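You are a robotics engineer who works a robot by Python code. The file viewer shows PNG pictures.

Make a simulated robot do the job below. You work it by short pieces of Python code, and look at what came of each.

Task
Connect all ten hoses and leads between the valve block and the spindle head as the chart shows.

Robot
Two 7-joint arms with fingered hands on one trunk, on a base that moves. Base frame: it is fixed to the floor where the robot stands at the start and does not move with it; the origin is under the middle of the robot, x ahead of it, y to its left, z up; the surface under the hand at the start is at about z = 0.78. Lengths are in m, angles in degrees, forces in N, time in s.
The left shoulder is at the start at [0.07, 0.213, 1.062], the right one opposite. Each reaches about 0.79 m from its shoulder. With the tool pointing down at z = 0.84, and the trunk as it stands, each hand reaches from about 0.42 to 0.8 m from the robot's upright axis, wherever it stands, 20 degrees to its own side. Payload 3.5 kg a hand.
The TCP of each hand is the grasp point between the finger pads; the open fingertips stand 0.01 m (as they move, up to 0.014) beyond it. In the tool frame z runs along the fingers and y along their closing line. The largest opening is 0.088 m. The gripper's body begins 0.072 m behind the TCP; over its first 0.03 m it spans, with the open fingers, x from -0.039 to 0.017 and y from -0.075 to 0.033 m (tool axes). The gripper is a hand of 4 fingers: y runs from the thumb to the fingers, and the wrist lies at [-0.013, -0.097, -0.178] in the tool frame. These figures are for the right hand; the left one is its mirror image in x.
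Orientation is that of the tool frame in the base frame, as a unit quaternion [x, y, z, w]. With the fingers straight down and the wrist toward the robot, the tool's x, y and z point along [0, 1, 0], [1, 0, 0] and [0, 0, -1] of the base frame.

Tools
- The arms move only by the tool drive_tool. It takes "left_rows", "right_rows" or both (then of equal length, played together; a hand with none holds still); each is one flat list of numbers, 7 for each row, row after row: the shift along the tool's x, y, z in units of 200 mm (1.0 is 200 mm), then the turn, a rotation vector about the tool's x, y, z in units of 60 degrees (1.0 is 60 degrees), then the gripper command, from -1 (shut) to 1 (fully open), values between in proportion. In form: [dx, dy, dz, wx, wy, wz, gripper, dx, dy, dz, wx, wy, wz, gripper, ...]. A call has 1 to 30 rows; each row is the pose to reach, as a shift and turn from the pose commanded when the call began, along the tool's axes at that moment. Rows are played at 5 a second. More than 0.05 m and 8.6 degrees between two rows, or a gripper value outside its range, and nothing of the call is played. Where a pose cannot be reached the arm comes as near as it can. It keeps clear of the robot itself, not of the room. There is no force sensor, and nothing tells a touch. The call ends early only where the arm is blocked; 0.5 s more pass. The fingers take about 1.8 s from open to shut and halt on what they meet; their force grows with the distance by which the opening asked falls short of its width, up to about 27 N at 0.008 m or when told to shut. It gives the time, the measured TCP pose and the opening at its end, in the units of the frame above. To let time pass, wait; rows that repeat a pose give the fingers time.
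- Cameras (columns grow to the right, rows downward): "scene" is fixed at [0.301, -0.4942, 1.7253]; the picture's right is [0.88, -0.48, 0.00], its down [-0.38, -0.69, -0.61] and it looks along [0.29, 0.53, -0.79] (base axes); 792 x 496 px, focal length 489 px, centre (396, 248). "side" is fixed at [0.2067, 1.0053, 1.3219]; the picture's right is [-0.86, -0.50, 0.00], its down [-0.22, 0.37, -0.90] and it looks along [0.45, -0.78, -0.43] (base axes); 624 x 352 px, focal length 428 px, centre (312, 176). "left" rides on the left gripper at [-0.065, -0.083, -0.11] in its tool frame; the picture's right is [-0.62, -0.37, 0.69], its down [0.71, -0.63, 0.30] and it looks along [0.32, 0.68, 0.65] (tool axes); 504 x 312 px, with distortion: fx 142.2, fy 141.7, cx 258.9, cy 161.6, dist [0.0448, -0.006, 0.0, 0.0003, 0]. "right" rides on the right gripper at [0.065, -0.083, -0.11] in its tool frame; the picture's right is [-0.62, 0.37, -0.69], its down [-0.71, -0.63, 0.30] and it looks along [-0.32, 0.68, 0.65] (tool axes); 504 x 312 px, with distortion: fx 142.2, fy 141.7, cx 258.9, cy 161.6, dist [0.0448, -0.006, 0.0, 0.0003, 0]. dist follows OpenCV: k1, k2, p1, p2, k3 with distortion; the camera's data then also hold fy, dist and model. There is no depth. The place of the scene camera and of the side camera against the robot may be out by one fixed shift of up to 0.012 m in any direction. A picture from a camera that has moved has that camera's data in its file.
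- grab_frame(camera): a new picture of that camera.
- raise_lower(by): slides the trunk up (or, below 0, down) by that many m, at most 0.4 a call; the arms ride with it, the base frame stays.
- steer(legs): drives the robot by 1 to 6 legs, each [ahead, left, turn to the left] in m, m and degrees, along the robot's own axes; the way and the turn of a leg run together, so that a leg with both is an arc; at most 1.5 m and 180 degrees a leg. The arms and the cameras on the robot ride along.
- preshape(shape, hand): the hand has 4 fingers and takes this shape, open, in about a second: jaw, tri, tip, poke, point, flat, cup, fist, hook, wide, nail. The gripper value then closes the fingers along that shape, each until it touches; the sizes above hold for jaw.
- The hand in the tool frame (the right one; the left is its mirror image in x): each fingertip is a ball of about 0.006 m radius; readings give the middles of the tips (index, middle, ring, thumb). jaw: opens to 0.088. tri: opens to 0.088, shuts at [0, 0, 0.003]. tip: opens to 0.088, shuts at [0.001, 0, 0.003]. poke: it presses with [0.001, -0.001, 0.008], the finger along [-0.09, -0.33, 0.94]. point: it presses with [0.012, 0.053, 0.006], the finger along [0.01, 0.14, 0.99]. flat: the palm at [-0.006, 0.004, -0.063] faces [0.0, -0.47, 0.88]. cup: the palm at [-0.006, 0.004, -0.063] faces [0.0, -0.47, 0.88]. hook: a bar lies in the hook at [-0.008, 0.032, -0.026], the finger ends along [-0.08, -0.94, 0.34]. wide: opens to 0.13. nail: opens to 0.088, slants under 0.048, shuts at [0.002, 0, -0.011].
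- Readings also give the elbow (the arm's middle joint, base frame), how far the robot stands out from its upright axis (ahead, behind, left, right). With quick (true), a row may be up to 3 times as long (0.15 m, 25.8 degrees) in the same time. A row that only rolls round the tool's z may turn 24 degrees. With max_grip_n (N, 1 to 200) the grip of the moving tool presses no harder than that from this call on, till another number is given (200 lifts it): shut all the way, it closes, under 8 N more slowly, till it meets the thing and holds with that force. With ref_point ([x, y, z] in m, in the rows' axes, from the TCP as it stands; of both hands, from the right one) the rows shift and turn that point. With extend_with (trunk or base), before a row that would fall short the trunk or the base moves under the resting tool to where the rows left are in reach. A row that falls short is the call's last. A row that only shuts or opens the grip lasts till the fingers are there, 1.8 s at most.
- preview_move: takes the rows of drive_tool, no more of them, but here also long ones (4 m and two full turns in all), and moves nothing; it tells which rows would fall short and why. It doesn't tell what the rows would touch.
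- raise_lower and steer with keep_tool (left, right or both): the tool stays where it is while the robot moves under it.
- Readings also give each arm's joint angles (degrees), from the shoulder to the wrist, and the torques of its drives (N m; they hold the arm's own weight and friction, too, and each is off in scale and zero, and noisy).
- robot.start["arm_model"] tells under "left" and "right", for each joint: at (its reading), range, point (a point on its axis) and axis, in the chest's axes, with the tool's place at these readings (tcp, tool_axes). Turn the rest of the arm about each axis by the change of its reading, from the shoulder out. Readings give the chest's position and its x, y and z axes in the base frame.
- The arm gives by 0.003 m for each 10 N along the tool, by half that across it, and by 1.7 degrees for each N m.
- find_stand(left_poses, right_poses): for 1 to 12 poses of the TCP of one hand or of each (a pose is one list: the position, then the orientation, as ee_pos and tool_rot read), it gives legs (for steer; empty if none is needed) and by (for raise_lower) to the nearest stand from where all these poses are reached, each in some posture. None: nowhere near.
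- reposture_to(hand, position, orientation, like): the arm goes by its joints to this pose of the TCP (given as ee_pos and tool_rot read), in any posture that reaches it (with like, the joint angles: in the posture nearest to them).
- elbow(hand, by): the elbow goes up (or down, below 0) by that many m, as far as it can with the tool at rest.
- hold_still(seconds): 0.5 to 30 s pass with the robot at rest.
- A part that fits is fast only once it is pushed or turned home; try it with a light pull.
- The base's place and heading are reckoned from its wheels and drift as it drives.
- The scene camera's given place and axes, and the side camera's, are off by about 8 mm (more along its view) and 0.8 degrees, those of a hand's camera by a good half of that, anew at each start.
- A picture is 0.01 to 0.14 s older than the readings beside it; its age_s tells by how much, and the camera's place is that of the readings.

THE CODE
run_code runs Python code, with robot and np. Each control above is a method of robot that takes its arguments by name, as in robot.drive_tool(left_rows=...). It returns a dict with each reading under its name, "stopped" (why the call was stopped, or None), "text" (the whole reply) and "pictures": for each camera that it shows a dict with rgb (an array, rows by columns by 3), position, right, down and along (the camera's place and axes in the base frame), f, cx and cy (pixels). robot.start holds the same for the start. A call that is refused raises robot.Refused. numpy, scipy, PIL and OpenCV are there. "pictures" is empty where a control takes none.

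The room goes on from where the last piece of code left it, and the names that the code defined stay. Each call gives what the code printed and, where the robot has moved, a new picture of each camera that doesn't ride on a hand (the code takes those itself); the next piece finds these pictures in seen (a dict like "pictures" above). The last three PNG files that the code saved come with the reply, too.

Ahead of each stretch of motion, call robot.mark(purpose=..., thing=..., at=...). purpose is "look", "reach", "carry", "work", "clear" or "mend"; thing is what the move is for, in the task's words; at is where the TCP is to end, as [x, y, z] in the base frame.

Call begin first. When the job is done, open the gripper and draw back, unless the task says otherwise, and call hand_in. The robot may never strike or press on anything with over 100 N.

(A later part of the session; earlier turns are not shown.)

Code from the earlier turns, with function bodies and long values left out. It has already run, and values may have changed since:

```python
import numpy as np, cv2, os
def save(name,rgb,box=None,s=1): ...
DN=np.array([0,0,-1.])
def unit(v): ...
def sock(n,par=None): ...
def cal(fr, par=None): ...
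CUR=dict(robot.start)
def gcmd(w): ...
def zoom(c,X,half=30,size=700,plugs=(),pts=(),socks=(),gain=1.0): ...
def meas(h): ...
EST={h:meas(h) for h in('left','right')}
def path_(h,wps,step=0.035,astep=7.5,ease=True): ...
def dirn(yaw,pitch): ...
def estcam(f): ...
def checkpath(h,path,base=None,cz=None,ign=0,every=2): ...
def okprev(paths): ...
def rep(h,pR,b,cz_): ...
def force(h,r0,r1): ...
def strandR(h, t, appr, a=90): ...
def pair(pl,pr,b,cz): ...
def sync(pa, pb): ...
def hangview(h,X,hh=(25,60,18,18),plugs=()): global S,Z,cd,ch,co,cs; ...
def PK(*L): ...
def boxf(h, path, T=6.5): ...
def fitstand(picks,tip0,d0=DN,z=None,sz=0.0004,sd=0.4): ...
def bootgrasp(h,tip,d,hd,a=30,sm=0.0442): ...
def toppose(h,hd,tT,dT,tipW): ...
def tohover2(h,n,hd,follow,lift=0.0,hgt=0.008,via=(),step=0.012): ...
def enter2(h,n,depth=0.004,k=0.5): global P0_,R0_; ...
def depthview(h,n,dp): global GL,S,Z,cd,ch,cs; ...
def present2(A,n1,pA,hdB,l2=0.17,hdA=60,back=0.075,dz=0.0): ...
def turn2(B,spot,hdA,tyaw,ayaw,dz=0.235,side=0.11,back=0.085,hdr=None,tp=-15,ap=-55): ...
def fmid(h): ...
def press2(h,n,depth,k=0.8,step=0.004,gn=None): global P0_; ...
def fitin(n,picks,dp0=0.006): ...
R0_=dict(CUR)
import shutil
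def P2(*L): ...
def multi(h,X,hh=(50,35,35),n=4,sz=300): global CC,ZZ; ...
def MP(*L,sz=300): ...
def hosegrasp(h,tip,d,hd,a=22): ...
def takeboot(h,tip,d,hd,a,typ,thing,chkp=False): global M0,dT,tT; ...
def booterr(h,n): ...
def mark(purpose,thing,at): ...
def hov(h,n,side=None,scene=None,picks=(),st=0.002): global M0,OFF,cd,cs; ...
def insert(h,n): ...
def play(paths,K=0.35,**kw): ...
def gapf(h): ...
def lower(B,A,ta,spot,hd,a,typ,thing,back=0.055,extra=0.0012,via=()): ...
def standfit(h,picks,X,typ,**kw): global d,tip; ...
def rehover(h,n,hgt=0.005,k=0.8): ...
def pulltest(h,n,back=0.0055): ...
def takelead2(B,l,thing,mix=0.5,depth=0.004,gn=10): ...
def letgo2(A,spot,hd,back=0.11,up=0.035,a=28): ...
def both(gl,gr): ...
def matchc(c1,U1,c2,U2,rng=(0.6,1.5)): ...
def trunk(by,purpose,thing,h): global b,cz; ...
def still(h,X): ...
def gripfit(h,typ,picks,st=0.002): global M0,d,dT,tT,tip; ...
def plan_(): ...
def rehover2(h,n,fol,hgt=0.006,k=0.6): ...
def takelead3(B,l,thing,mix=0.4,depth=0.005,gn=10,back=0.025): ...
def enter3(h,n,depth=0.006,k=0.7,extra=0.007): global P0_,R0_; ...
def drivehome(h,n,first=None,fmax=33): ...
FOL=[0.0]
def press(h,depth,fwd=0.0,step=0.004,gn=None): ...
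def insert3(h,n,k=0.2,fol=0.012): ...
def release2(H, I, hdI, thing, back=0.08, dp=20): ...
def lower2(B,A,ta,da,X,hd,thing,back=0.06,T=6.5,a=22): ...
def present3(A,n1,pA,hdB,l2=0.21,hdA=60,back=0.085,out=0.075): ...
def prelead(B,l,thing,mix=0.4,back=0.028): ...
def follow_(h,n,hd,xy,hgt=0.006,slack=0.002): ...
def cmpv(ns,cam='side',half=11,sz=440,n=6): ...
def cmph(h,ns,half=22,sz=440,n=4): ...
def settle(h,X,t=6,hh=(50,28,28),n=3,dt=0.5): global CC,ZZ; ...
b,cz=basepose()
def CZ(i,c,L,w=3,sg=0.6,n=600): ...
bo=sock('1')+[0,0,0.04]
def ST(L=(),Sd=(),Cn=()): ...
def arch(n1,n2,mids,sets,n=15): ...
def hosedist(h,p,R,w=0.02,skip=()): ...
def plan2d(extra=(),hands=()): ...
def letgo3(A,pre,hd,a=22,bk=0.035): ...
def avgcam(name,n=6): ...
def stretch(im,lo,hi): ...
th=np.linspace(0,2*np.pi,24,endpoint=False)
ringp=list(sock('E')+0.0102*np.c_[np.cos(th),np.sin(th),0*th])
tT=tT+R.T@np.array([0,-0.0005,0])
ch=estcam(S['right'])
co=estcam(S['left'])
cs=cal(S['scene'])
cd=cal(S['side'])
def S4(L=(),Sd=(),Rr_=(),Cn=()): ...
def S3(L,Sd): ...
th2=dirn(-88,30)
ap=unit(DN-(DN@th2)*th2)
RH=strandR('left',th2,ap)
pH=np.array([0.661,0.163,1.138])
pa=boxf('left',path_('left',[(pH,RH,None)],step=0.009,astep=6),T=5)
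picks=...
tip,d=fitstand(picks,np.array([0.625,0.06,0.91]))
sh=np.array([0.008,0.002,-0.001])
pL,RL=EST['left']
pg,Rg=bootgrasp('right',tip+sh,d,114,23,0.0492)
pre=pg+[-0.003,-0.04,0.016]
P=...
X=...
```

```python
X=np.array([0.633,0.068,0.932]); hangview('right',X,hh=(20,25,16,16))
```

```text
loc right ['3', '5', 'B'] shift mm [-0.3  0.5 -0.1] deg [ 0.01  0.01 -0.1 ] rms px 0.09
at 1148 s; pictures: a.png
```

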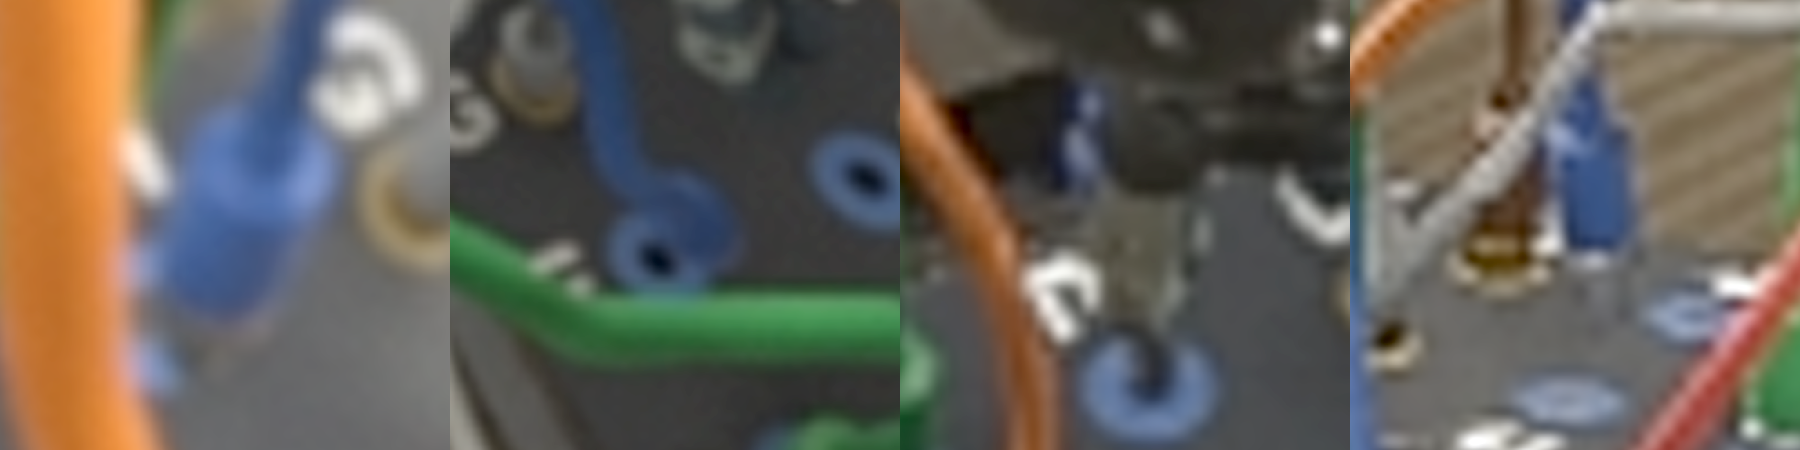

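```python
picks=PK((0,0.043,260,163,0.5),(0,0.022,222,256,0.6),(0,0.0,192,345,1.0),(1,0.043,682,212,1.0),(3,0.043,1586,138,0.6),(3,0.022,1598,240,0.5),(3,0.0,1610,330,0.9))
tip,d=fitstand(picks,np.array([0.632,0.06,0.91]))
save('a.png',np.hstack([zoom(c,X,k,450,gain=1.4,plugs=[(tip,d,'hose')])[0] for c,k in zip((ch,co,cs,cd),(20,25,16,16))]))
pR=bootgrasp('right',tip,d,114,23,0.0492); print(hosedist('right',*pR,0.02,skip=('blue',))[:3],pR[0]-EST['right'][0],rep('right',pR,b,cz))
```

```text
res [ 0.   0.1 -0.2 -0.1  0.5 -0.5  0.1  0.4  0.4 -0.1  0.2 -0.7 -0.7 -0.7  0.3] sd mm [1.  1.  0.9] deg [1.7 1.9] tip [0.6319 0.0601 0.9083] d [-0.001 -0.265 -0.964] lean 15
[(-0.003, 'grey', 'idx3'), (0.004, 'orange', 'strut'), (0.007, 'green', 'th2')] [ 0.0035  0.037  -0.0143] m30 0.007 ringA/G
at 1148 s; pictures: a.png
```

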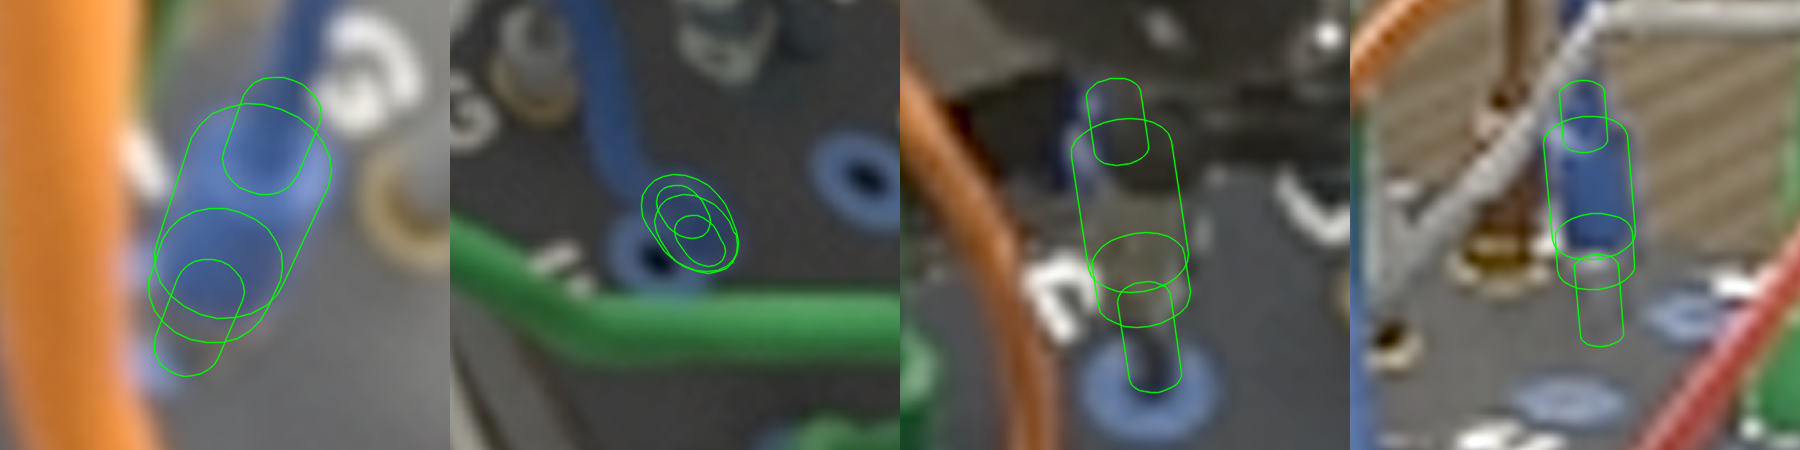

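```python
takeboot('right',tip,d,114,23,'hose','blue hose plug'); print(gapf('right'))
```

```text
right at [0.6318 0.0739 0.9607] err mm [-0.7  0.3 -0.7] deg [-0.1  0.1 -0.1] open 0.0203 q [124 -12  14  96  -6   3  -3] t 1150.1
right open 0.0024 tips [[0.007, 0.0067, 0.0026], [-0.0003, -0.0081, 0.0021]] t 1152.0
[[0.007, 0.0067, 0.0026], [-0.0069, 0.0061, 0.0027], [-0.0204, -0.0061, -0.0509], [-0.0003, -0.0081, 0.0021]]
loc right ['3', '5'] shift mm [-0.4 -0.7 -0.3] deg [-0.03  0.03 -0.  ] rms px 0.08
14.5
at 1153 s; pictures: scene, side, a.png
```

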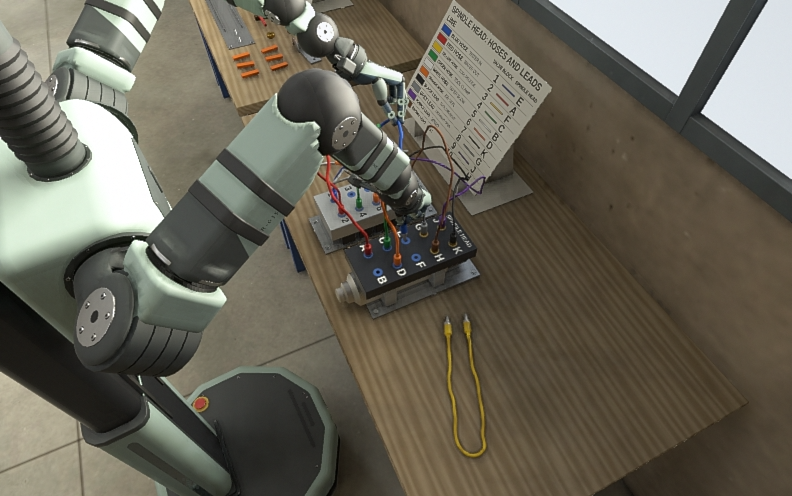

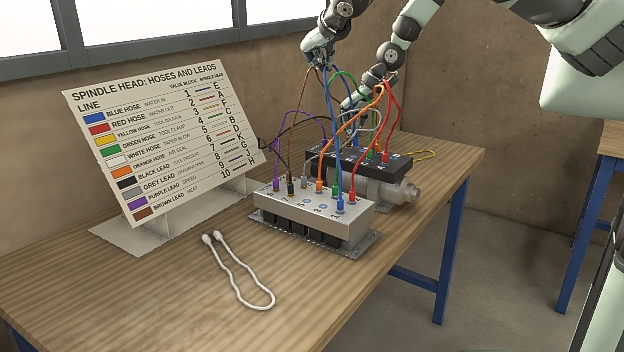

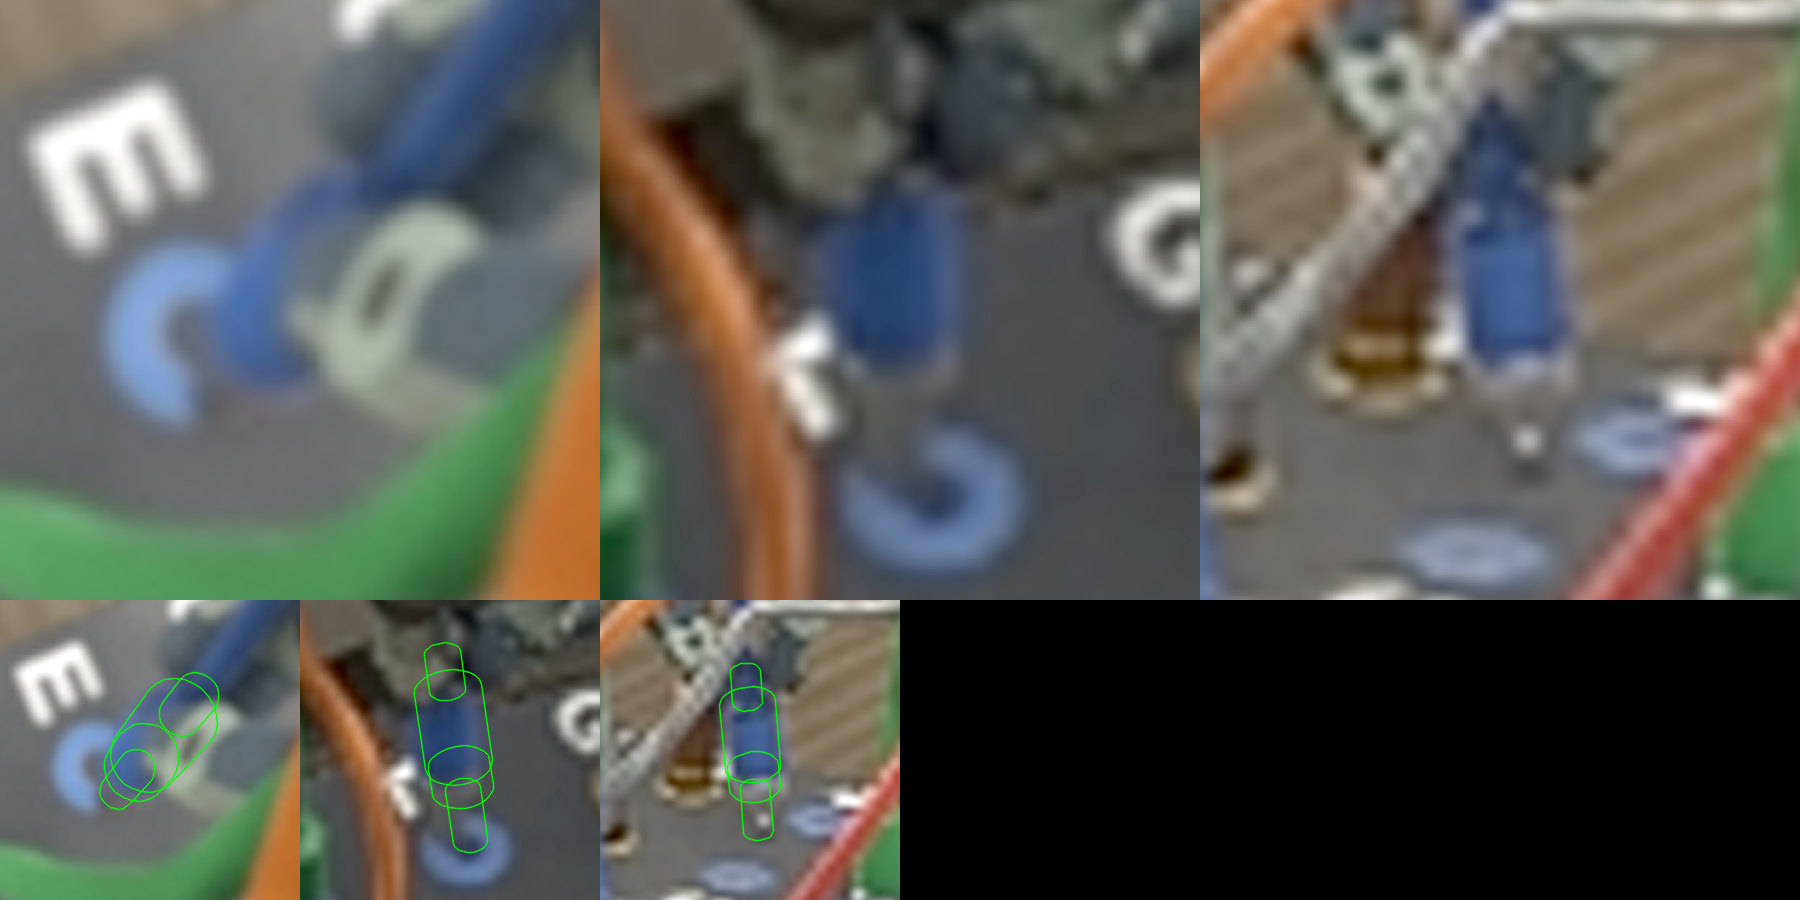

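```python
gripfit('right','hose',[(0,'s',222,275,0.6),(0,'s',300,185,0.6),(0,0.022,283,322,0.8),(1,0.022,895,335,0.6),(1,None,888,230,0.6),(1,0.0,897,445,0.7),(2,0.022,1517,350,0.5),(2,0.043,1503,205,0.6),(2,0.0,1528,462,0.8)])
print(tip); fol=follow_('right','E',114,np.array([0.0,-0.004]),hgt=0.005,slack=0.0); print(fol,np.linalg.norm(EST['left'][0]+fol-bo))
```

```text
res [-0.1 -0.4  0.2  0.  -0.9  0.2 -0.8 -0.8  0.4 -0.5 -0.3  1.   2.4 -0.1 -1.6  0.4 -0.5 -0.2  0.8] sd mm [1.  1.  0.8] deg [1.8 2.1] d [-0.028 -0.183 -0.983]
tipT [-16.7  -0.8  51.4] [-0.31  0.01  0.95]
[0.6294 0.0627 0.9082]
chord 0.203 holder [0.669 0.161 1.131] L m36 e0.000 R m34 e0.000 gap 0.123 th1/cam m34 0.005 ringA/G
[ 0.    -0.004 -0.006] 0.281822660821704
at 1153 s; pictures: none, as the robot has not moved
```

```python
tohover2('right','E',114,fol,hgt=0.005,step=0.006)
```

```text
right at [0.6351 0.0681 0.956 ] err mm [-0.8  1.   0.5] deg [-0.3 -0.1  0.3] open 0.0 q [119  -4  12  98 -16  10 -10] t 1153.8
left at [0.6692 0.1598 1.1315] err mm [ 0.5 -1.2  0.2] deg [ 0.  -0.1  0. ] open 0.0 q [128  38  52 109  32   6  -6] t 1153.8
loc right ['3', '5'] shift mm [ 0.3 -0.9 -0.3] deg [-0.04 -0.01 -0.02] rms px 0.08
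[[0.0072, 0.0063, 0.0044], [-0.0069, 0.0061, 0.0027], [-0.0207, -0.0065, -0.0488], [0.0003, -0.0078, 0.0026]]
at 1154 s; pictures: scene, side, a.png
```

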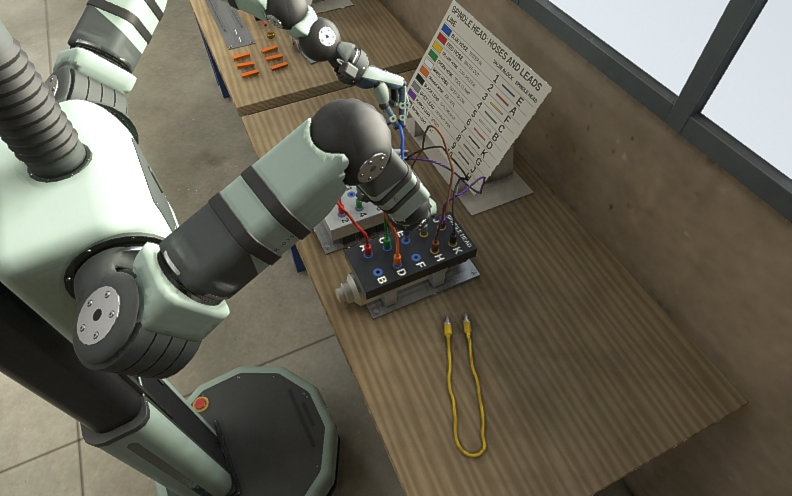

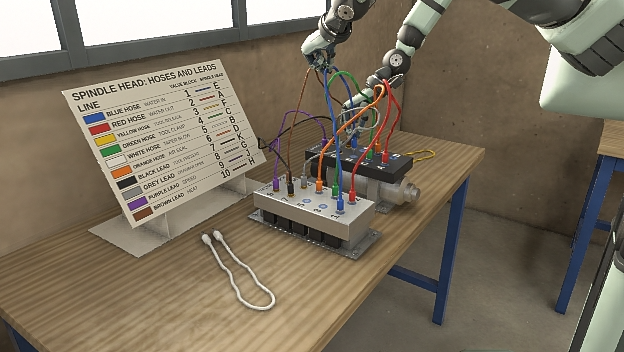

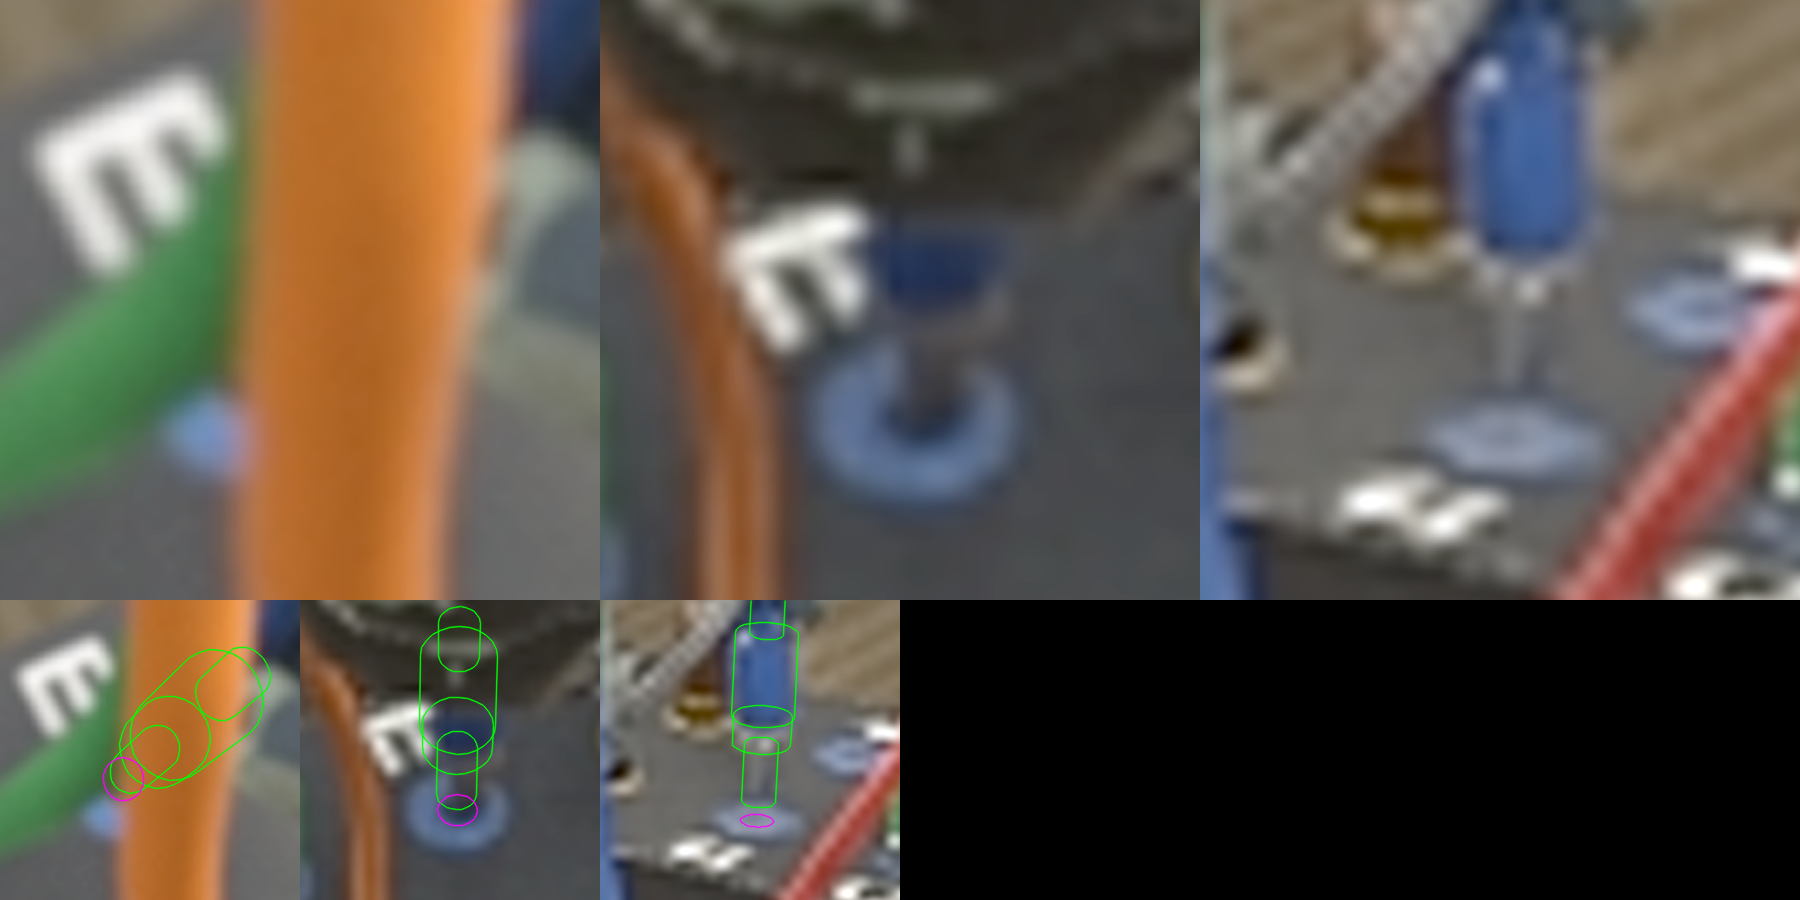

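```python
hov('right','E',side=(1515,438),scene=(916,420),picks=[(1,0.0,935,385,0.6),(1,0.022,934,250,0.6),(2,0.0,1524,385,0.7),(2,0.022,1524,238,0.5),(2,0.043,1528,72,0.5)],st=0.0015)
co=estcam(avgcam('left')); ZL=zoom(co,sock('E')+[0,0,0.016],16,700,gain=1.7); save('b.png',np.hstack([ZL[0],zoom(co,sock('E')+[0,0,0.016],16,700,gain=1.7,plugs=[(tip,d,'hose')],socks=['E'],pts=ringp)[0]]))
```

```text
res [ 0.2  0.4 -0.2  0.  -0.2  0.6 -0.3  0.3 -0.9  0.8 -0.3 -0.8  0.3 -0.6] sd mm [1.  1.2 0.7] deg [1.9 2. ] d [ 0.021 -0.02  -1.   ]
offset mm [ 1.3 -1.   4.7] tipT [-17.6   0.2  51.4] dT [-0.33  0.02  0.94]
at 1154 s; pictures: a.png, c.png, b.png
```

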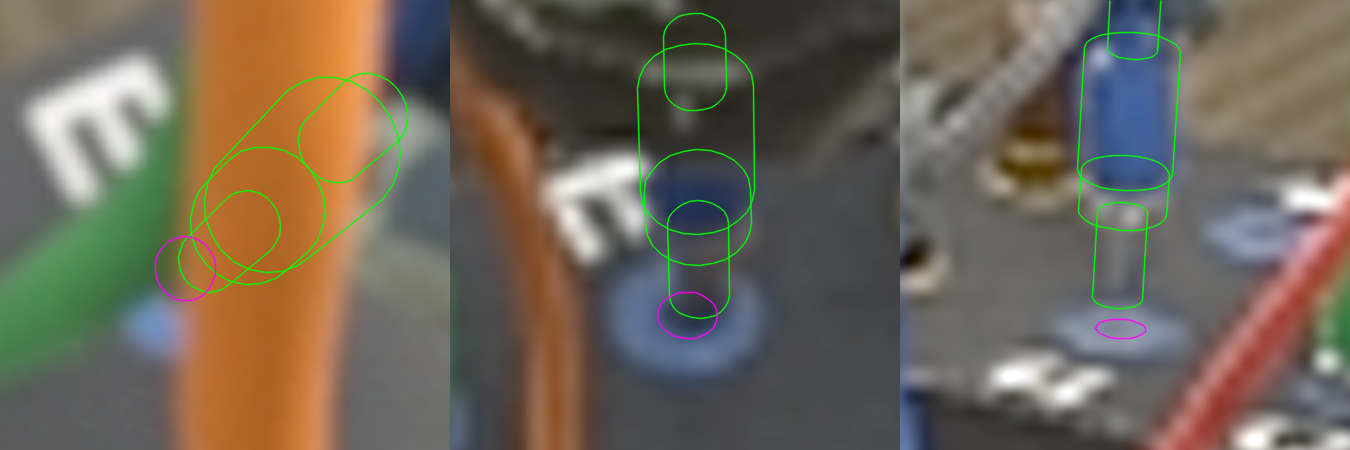

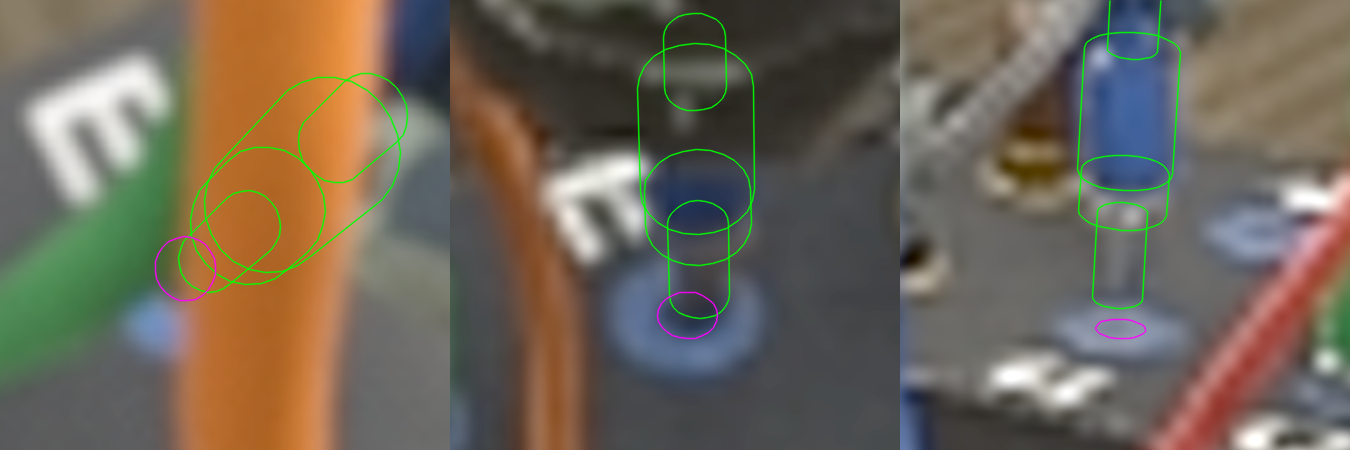

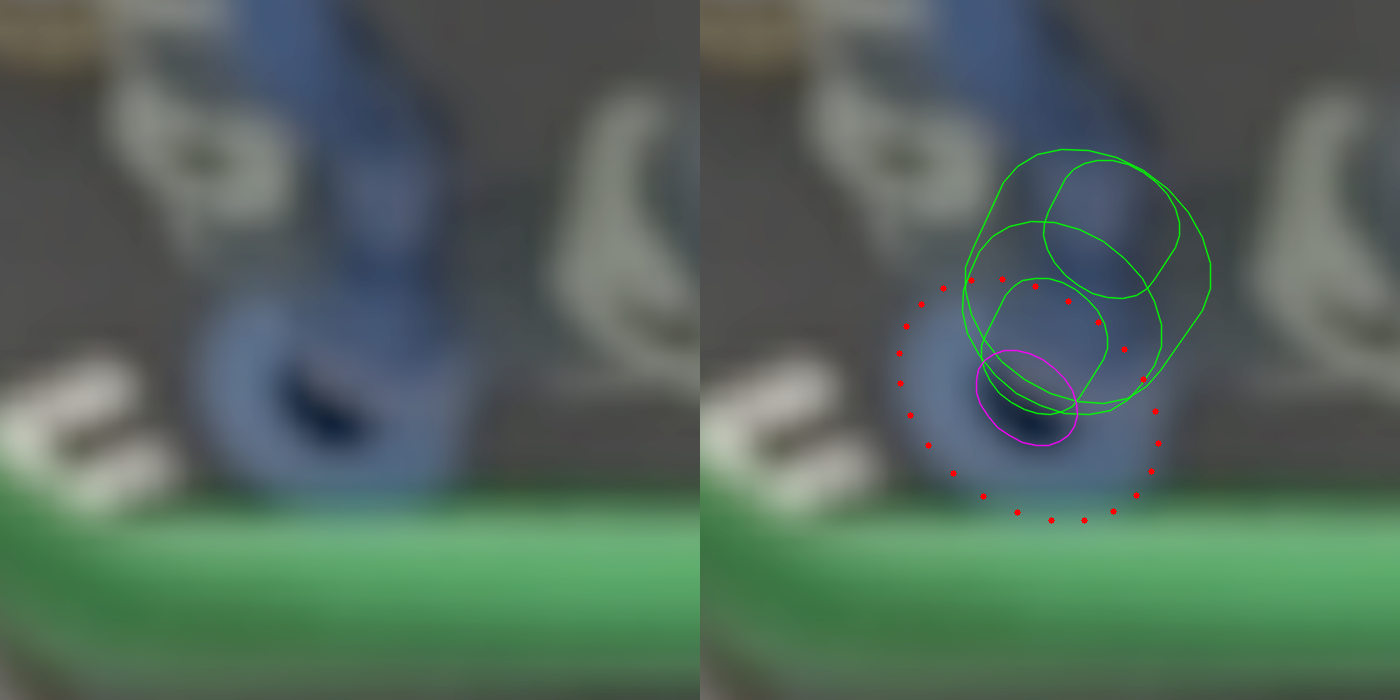

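```python
p,R=EST['right']; tT=tT+R.T@np.array([0,-0.0005,0])
enter3('right','E',k=0.2,extra=0); e=booterr('right','E'); print(e*1000)
if e[2]<-0.0042: shutil.copy('a.png','b.png'); FOL[0]=0.010; drivehome('right','E')
```

```text
right at [0.636  0.0695 0.9502] err mm [1.1 1.6 5.4] deg [ 0.4 -0.4  0.1] open 0.0 q [118  -4  12  97 -16  11 -10] t 1154.7
left at [0.6674 0.1622 1.122 ] err mm [-0.5  0.4  1.2] deg [ 0.  -0.   0.1] open 0.0 q [127  38  51 109  31   7  -7] t 1154.7
force [-1.1 -1.1 -6.3] [[7.6, 6.6, 4.3], [-6.4, 5.1, 1.9], [0.3, -7.8, 2.6]]
no sockets seen
[ 0.8187  1.0574 -0.904 ]
at 1155 s; pictures: scene, side, a.png
```

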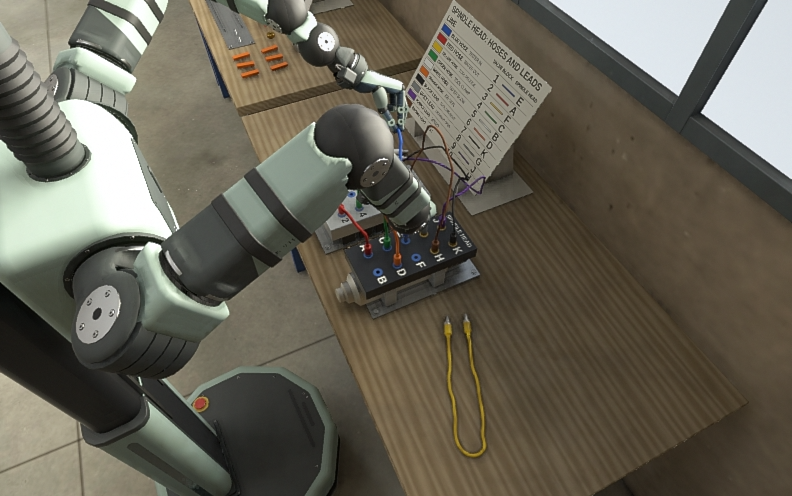

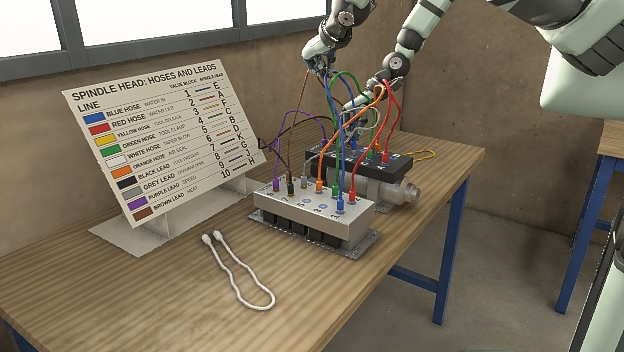

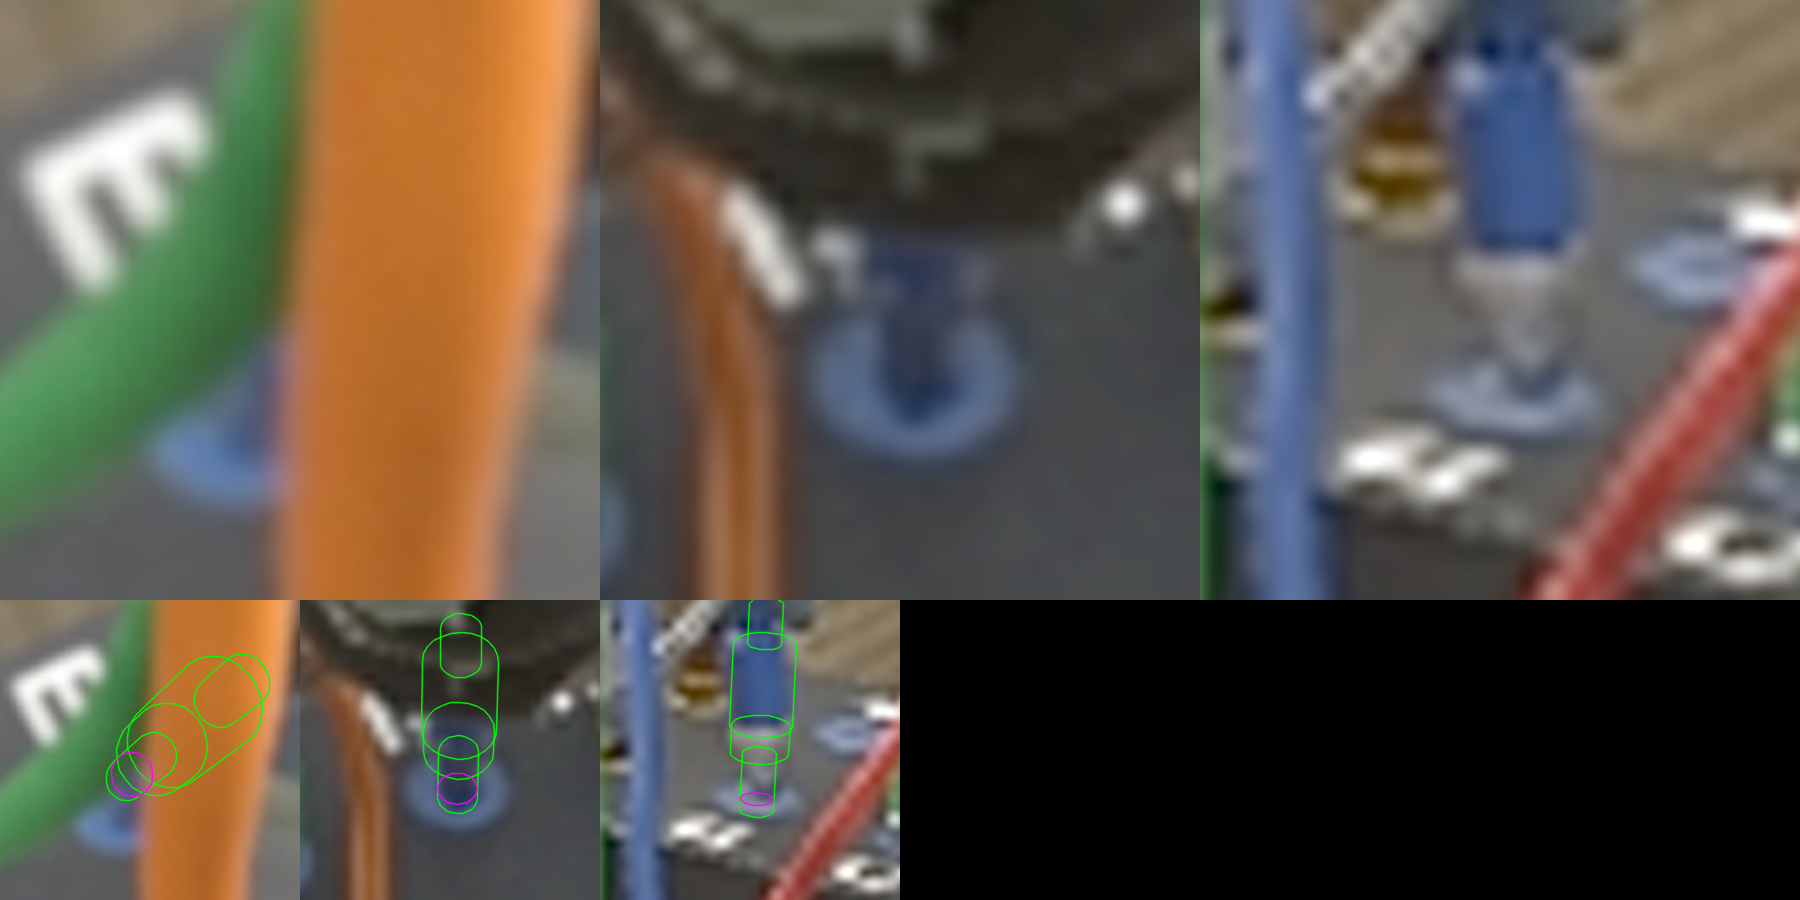

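```python
EST['right']=(EST['right'][0],EST['right'][1]); cs['rgb']=avgcam('scene')['rgb']; cd['rgb']=avgcam('side')['rgb']; co=estcam(avgcam('left'))
X=sock('E')+[0,0,0.012]; Zs=[zoom(c,X,k,600,gain=1.0) for c,k in zip((co,cs,cd),(14,10,10))]
save('a.png',np.vstack([np.hstack([stretch(Zs[0][0],10,100),stretch(Zs[1][0],20,110),stretch(Zs[2][0],40,170)]),np.hstack([stretch(zoom(c,X,k,600,plugs=[(sock('E'),DN,'hose')],pts=ringp)[0],10,150) for c,k in zip((co,cs,cd),(14,10,10))])]))
```

```text
at 1155 s; pictures: a.png
```

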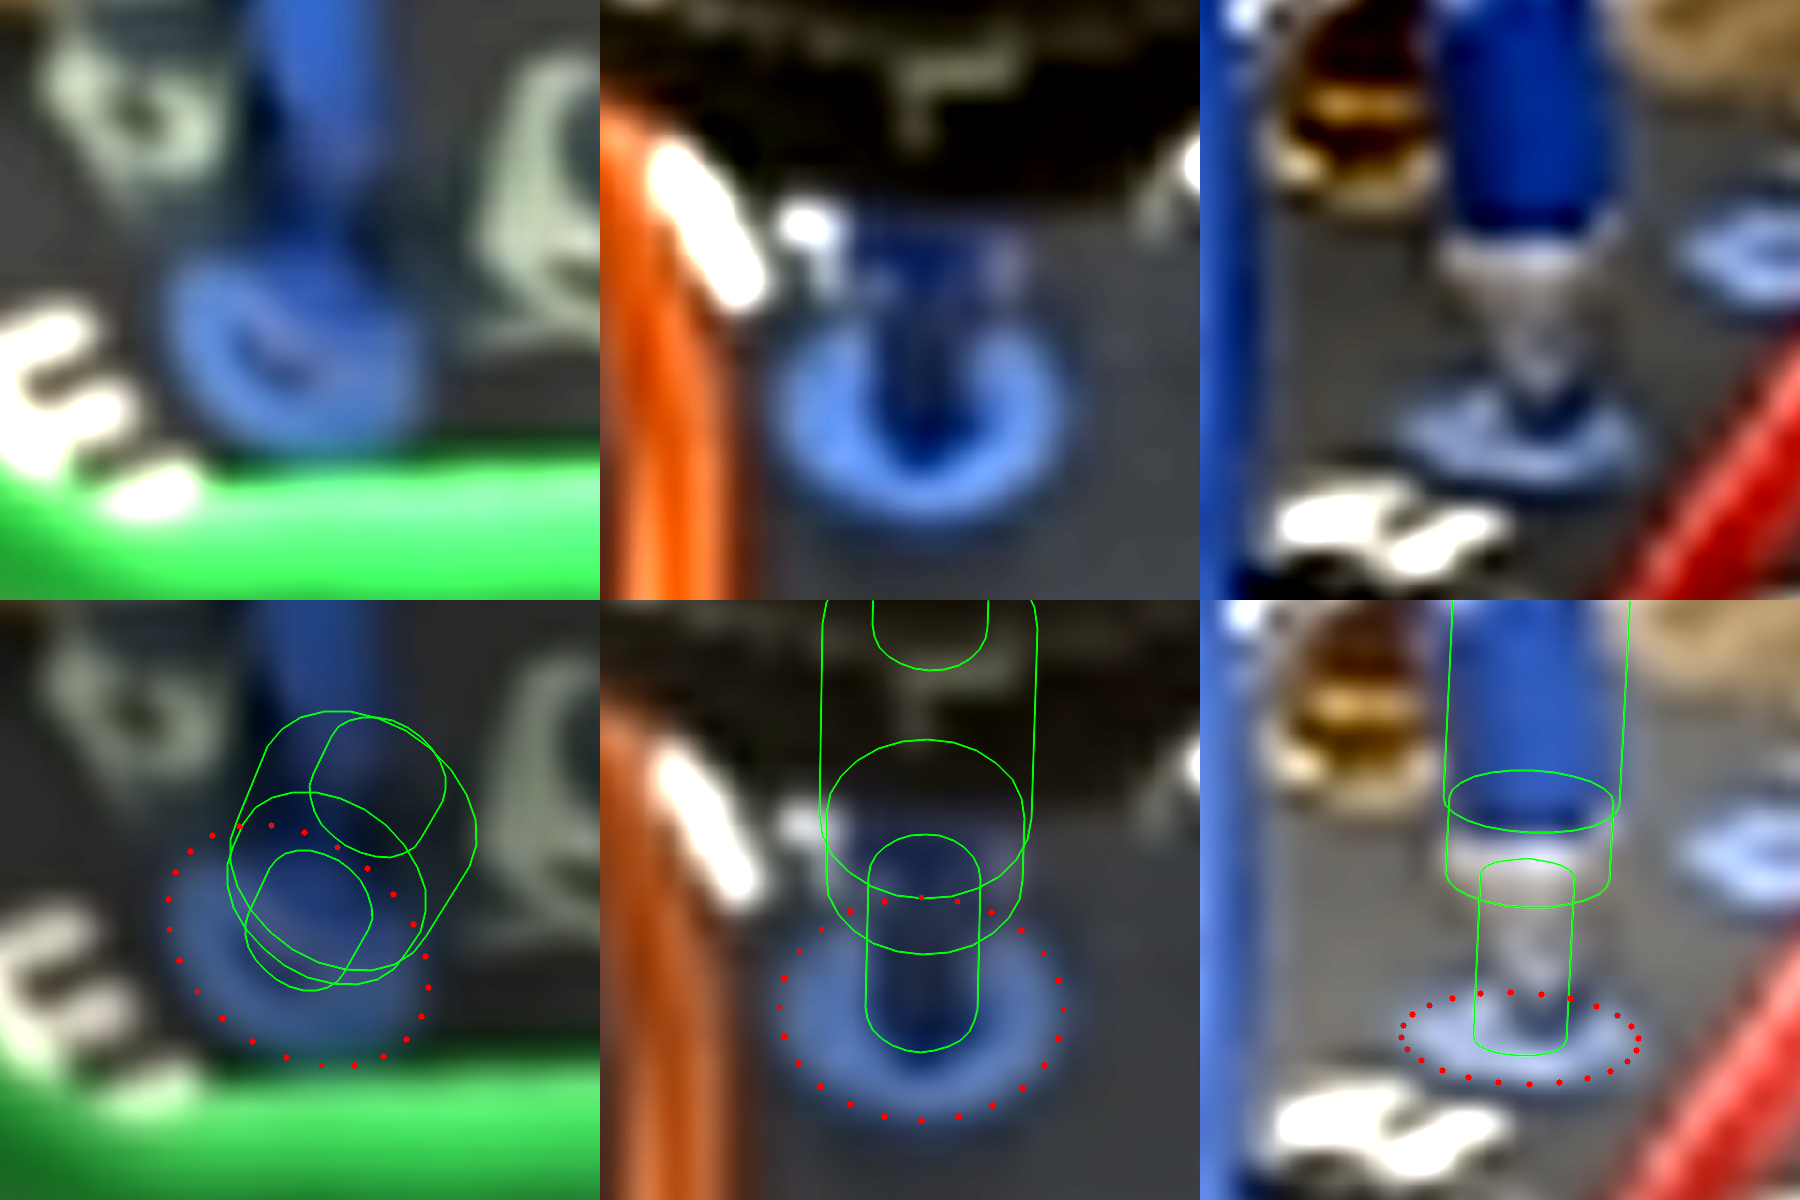

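```python
p,R=EST['right']; pm,Rm=meas('right'); dv=np.array([0.0005,0.0012,0.0085]); print(p,pm)
P={'right':path_('right',[(p+dv,R,None)],step=0.005,ease=False),'left':path_('left',[(EST['left'][0]+dv,None,None)],step=0.005,ease=False)}; P['left'],P['right']=sync(P['left'],P['right'])
mark('work','plug into socket E',p+dv); play(P,K=0)
def ringview(n,hcam,dz=0.0025):
    global co,cs,cd,Zs
    cs=cal(avgcam('scene')); cd=cal(avgcam('side')); co=estcam(avgcam(hcam)); rp=list(sock(n)+0.0102*np.c_[np.cos(th),np.sin(th),0*th])
    X=sock(n)+[0,0,0.012]; Zs=[zoom(c,X,k,600,gain=1.0) for c,k in zip((co,cs,cd),(14,10,10))]
    save('a.png',np.vstack([np.hstack([stretch(Zs[0][0],10,100),stretch(Zs[1][0],20,110),stretch(Zs[2][0],40,170)]),np.hstack([stretch(zoom(c,X,k,600,plugs=[(sock(n)+[0,0,dz],DN,'hose')],pts=rp)[0],10,150) for c,k in zip((co,cs,cd),(14,10,10))])]))
ringview('E','left'); print(force('right',R0_,CUR)[0],booterr('right','E')*1000)
```

```text
[0.6349 0.0679 0.9448] [0.636  0.0695 0.9502]
right at [0.635  0.0694 0.9541] err mm [-0.4  0.3  0.9] deg [ 0.1 -0.   0.2] open 0.0 q [119  -4  12  97 -16  10 -10] t 1155.6
left at [0.6678 0.1635 1.1298] err mm [-0.6  0.5  0.6] deg [0.1 0.1 0. ] open 0.0 q [128  38  52 109  31   6  -7] t 1155.6
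[ 0.  -0.2  0.5] [-0.0066  1.2145  2.9123]
at 1156 s; pictures: scene, side, a.png
```

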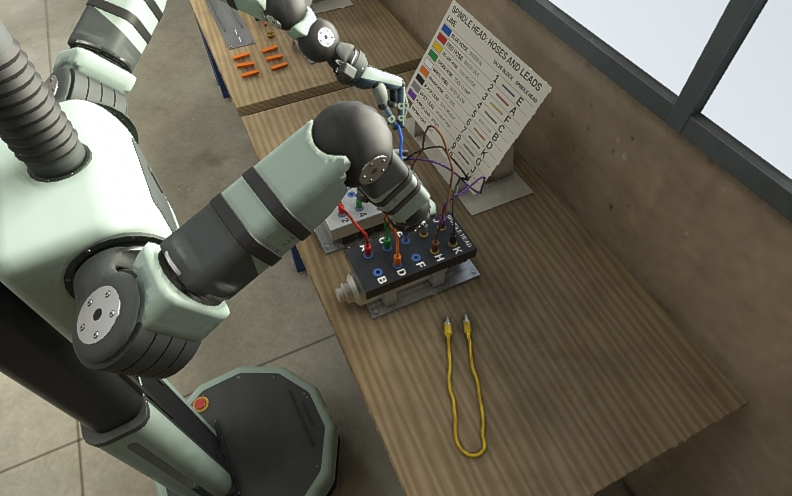

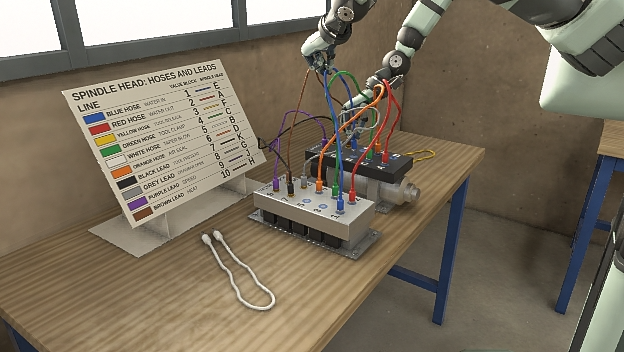

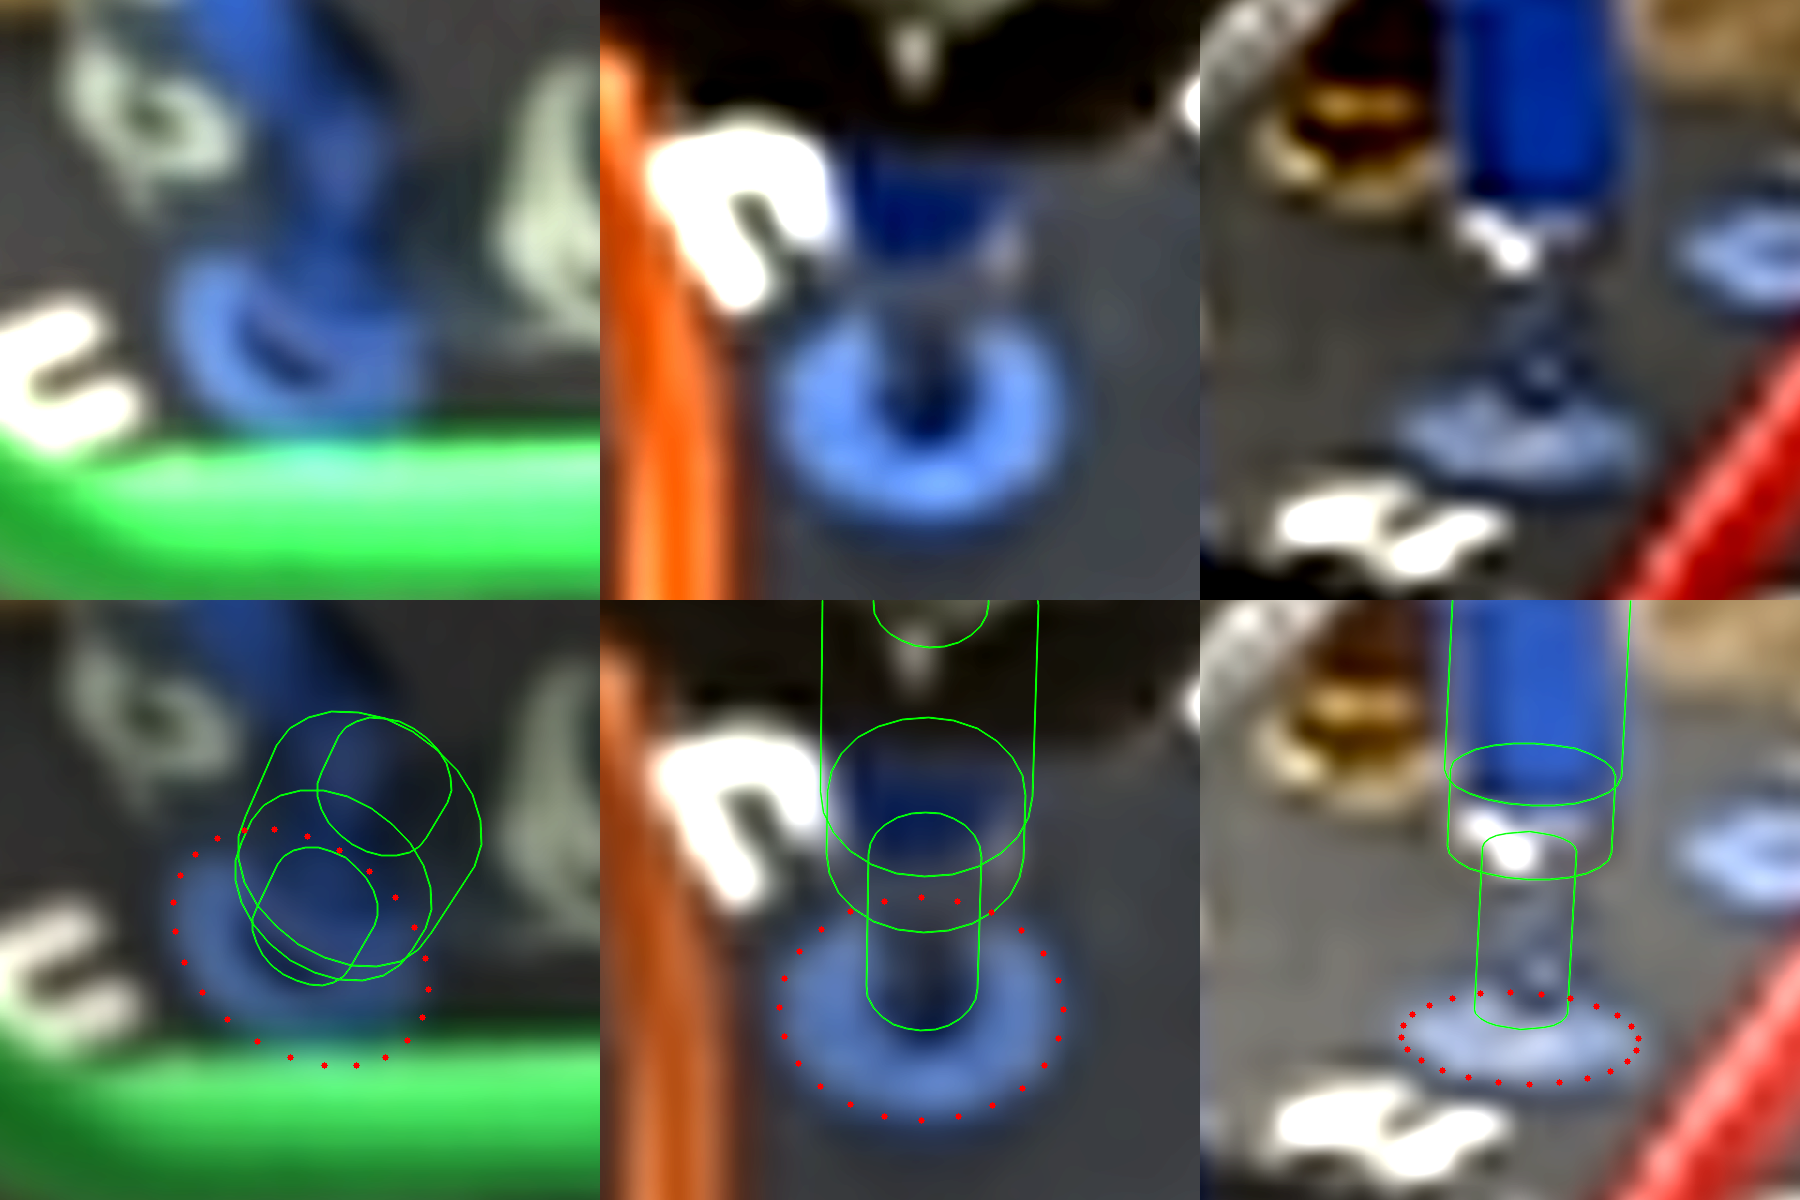

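```python
pm,Rm=meas('right'); p,R=EST['right']; tip=sock('E')+np.array([-0.0006,-0.0016,0.0028]); d=unit(np.array([-0.02,-0.045,-1]))
EST['right']=(pm,R); tT=R.T@(tip-pm); dT=R.T@d; M0=fmid('right'); OFF=np.zeros(3)
enter3('right','E',k=0.0,extra=0,depth=0.005); e=booterr('right','E'); print(e*1000)
```

```text
right at [0.636  0.0723 0.9477] err mm [0.4 1.3 1.4] deg [ 0.2 -0.1  0.2] open 0.0 q [117  -4  12  96 -16  11 -10] t 1156.5
left at [0.6685 0.1644 1.1225] err mm [-0.5 -0.2  1.1] deg [ 0.  0. -0.] open 0.0 q [127  38  51 109  30   7  -7] t 1156.5
force [-0.5 -0.8 -1.5] [[7.6, 6.6, 4.3], [-5.9, 6.2, 2.6], [0.3, -7.8, 2.6]]
loc right ['3', '5'] shift mm [0.4 0.7 1.6] deg [ 0.06 -0.02 -0.01] rms px 0.07
[ 1.4133  3.6595 -3.7114]
at 1157 s; pictures: scene, side, a.png
```

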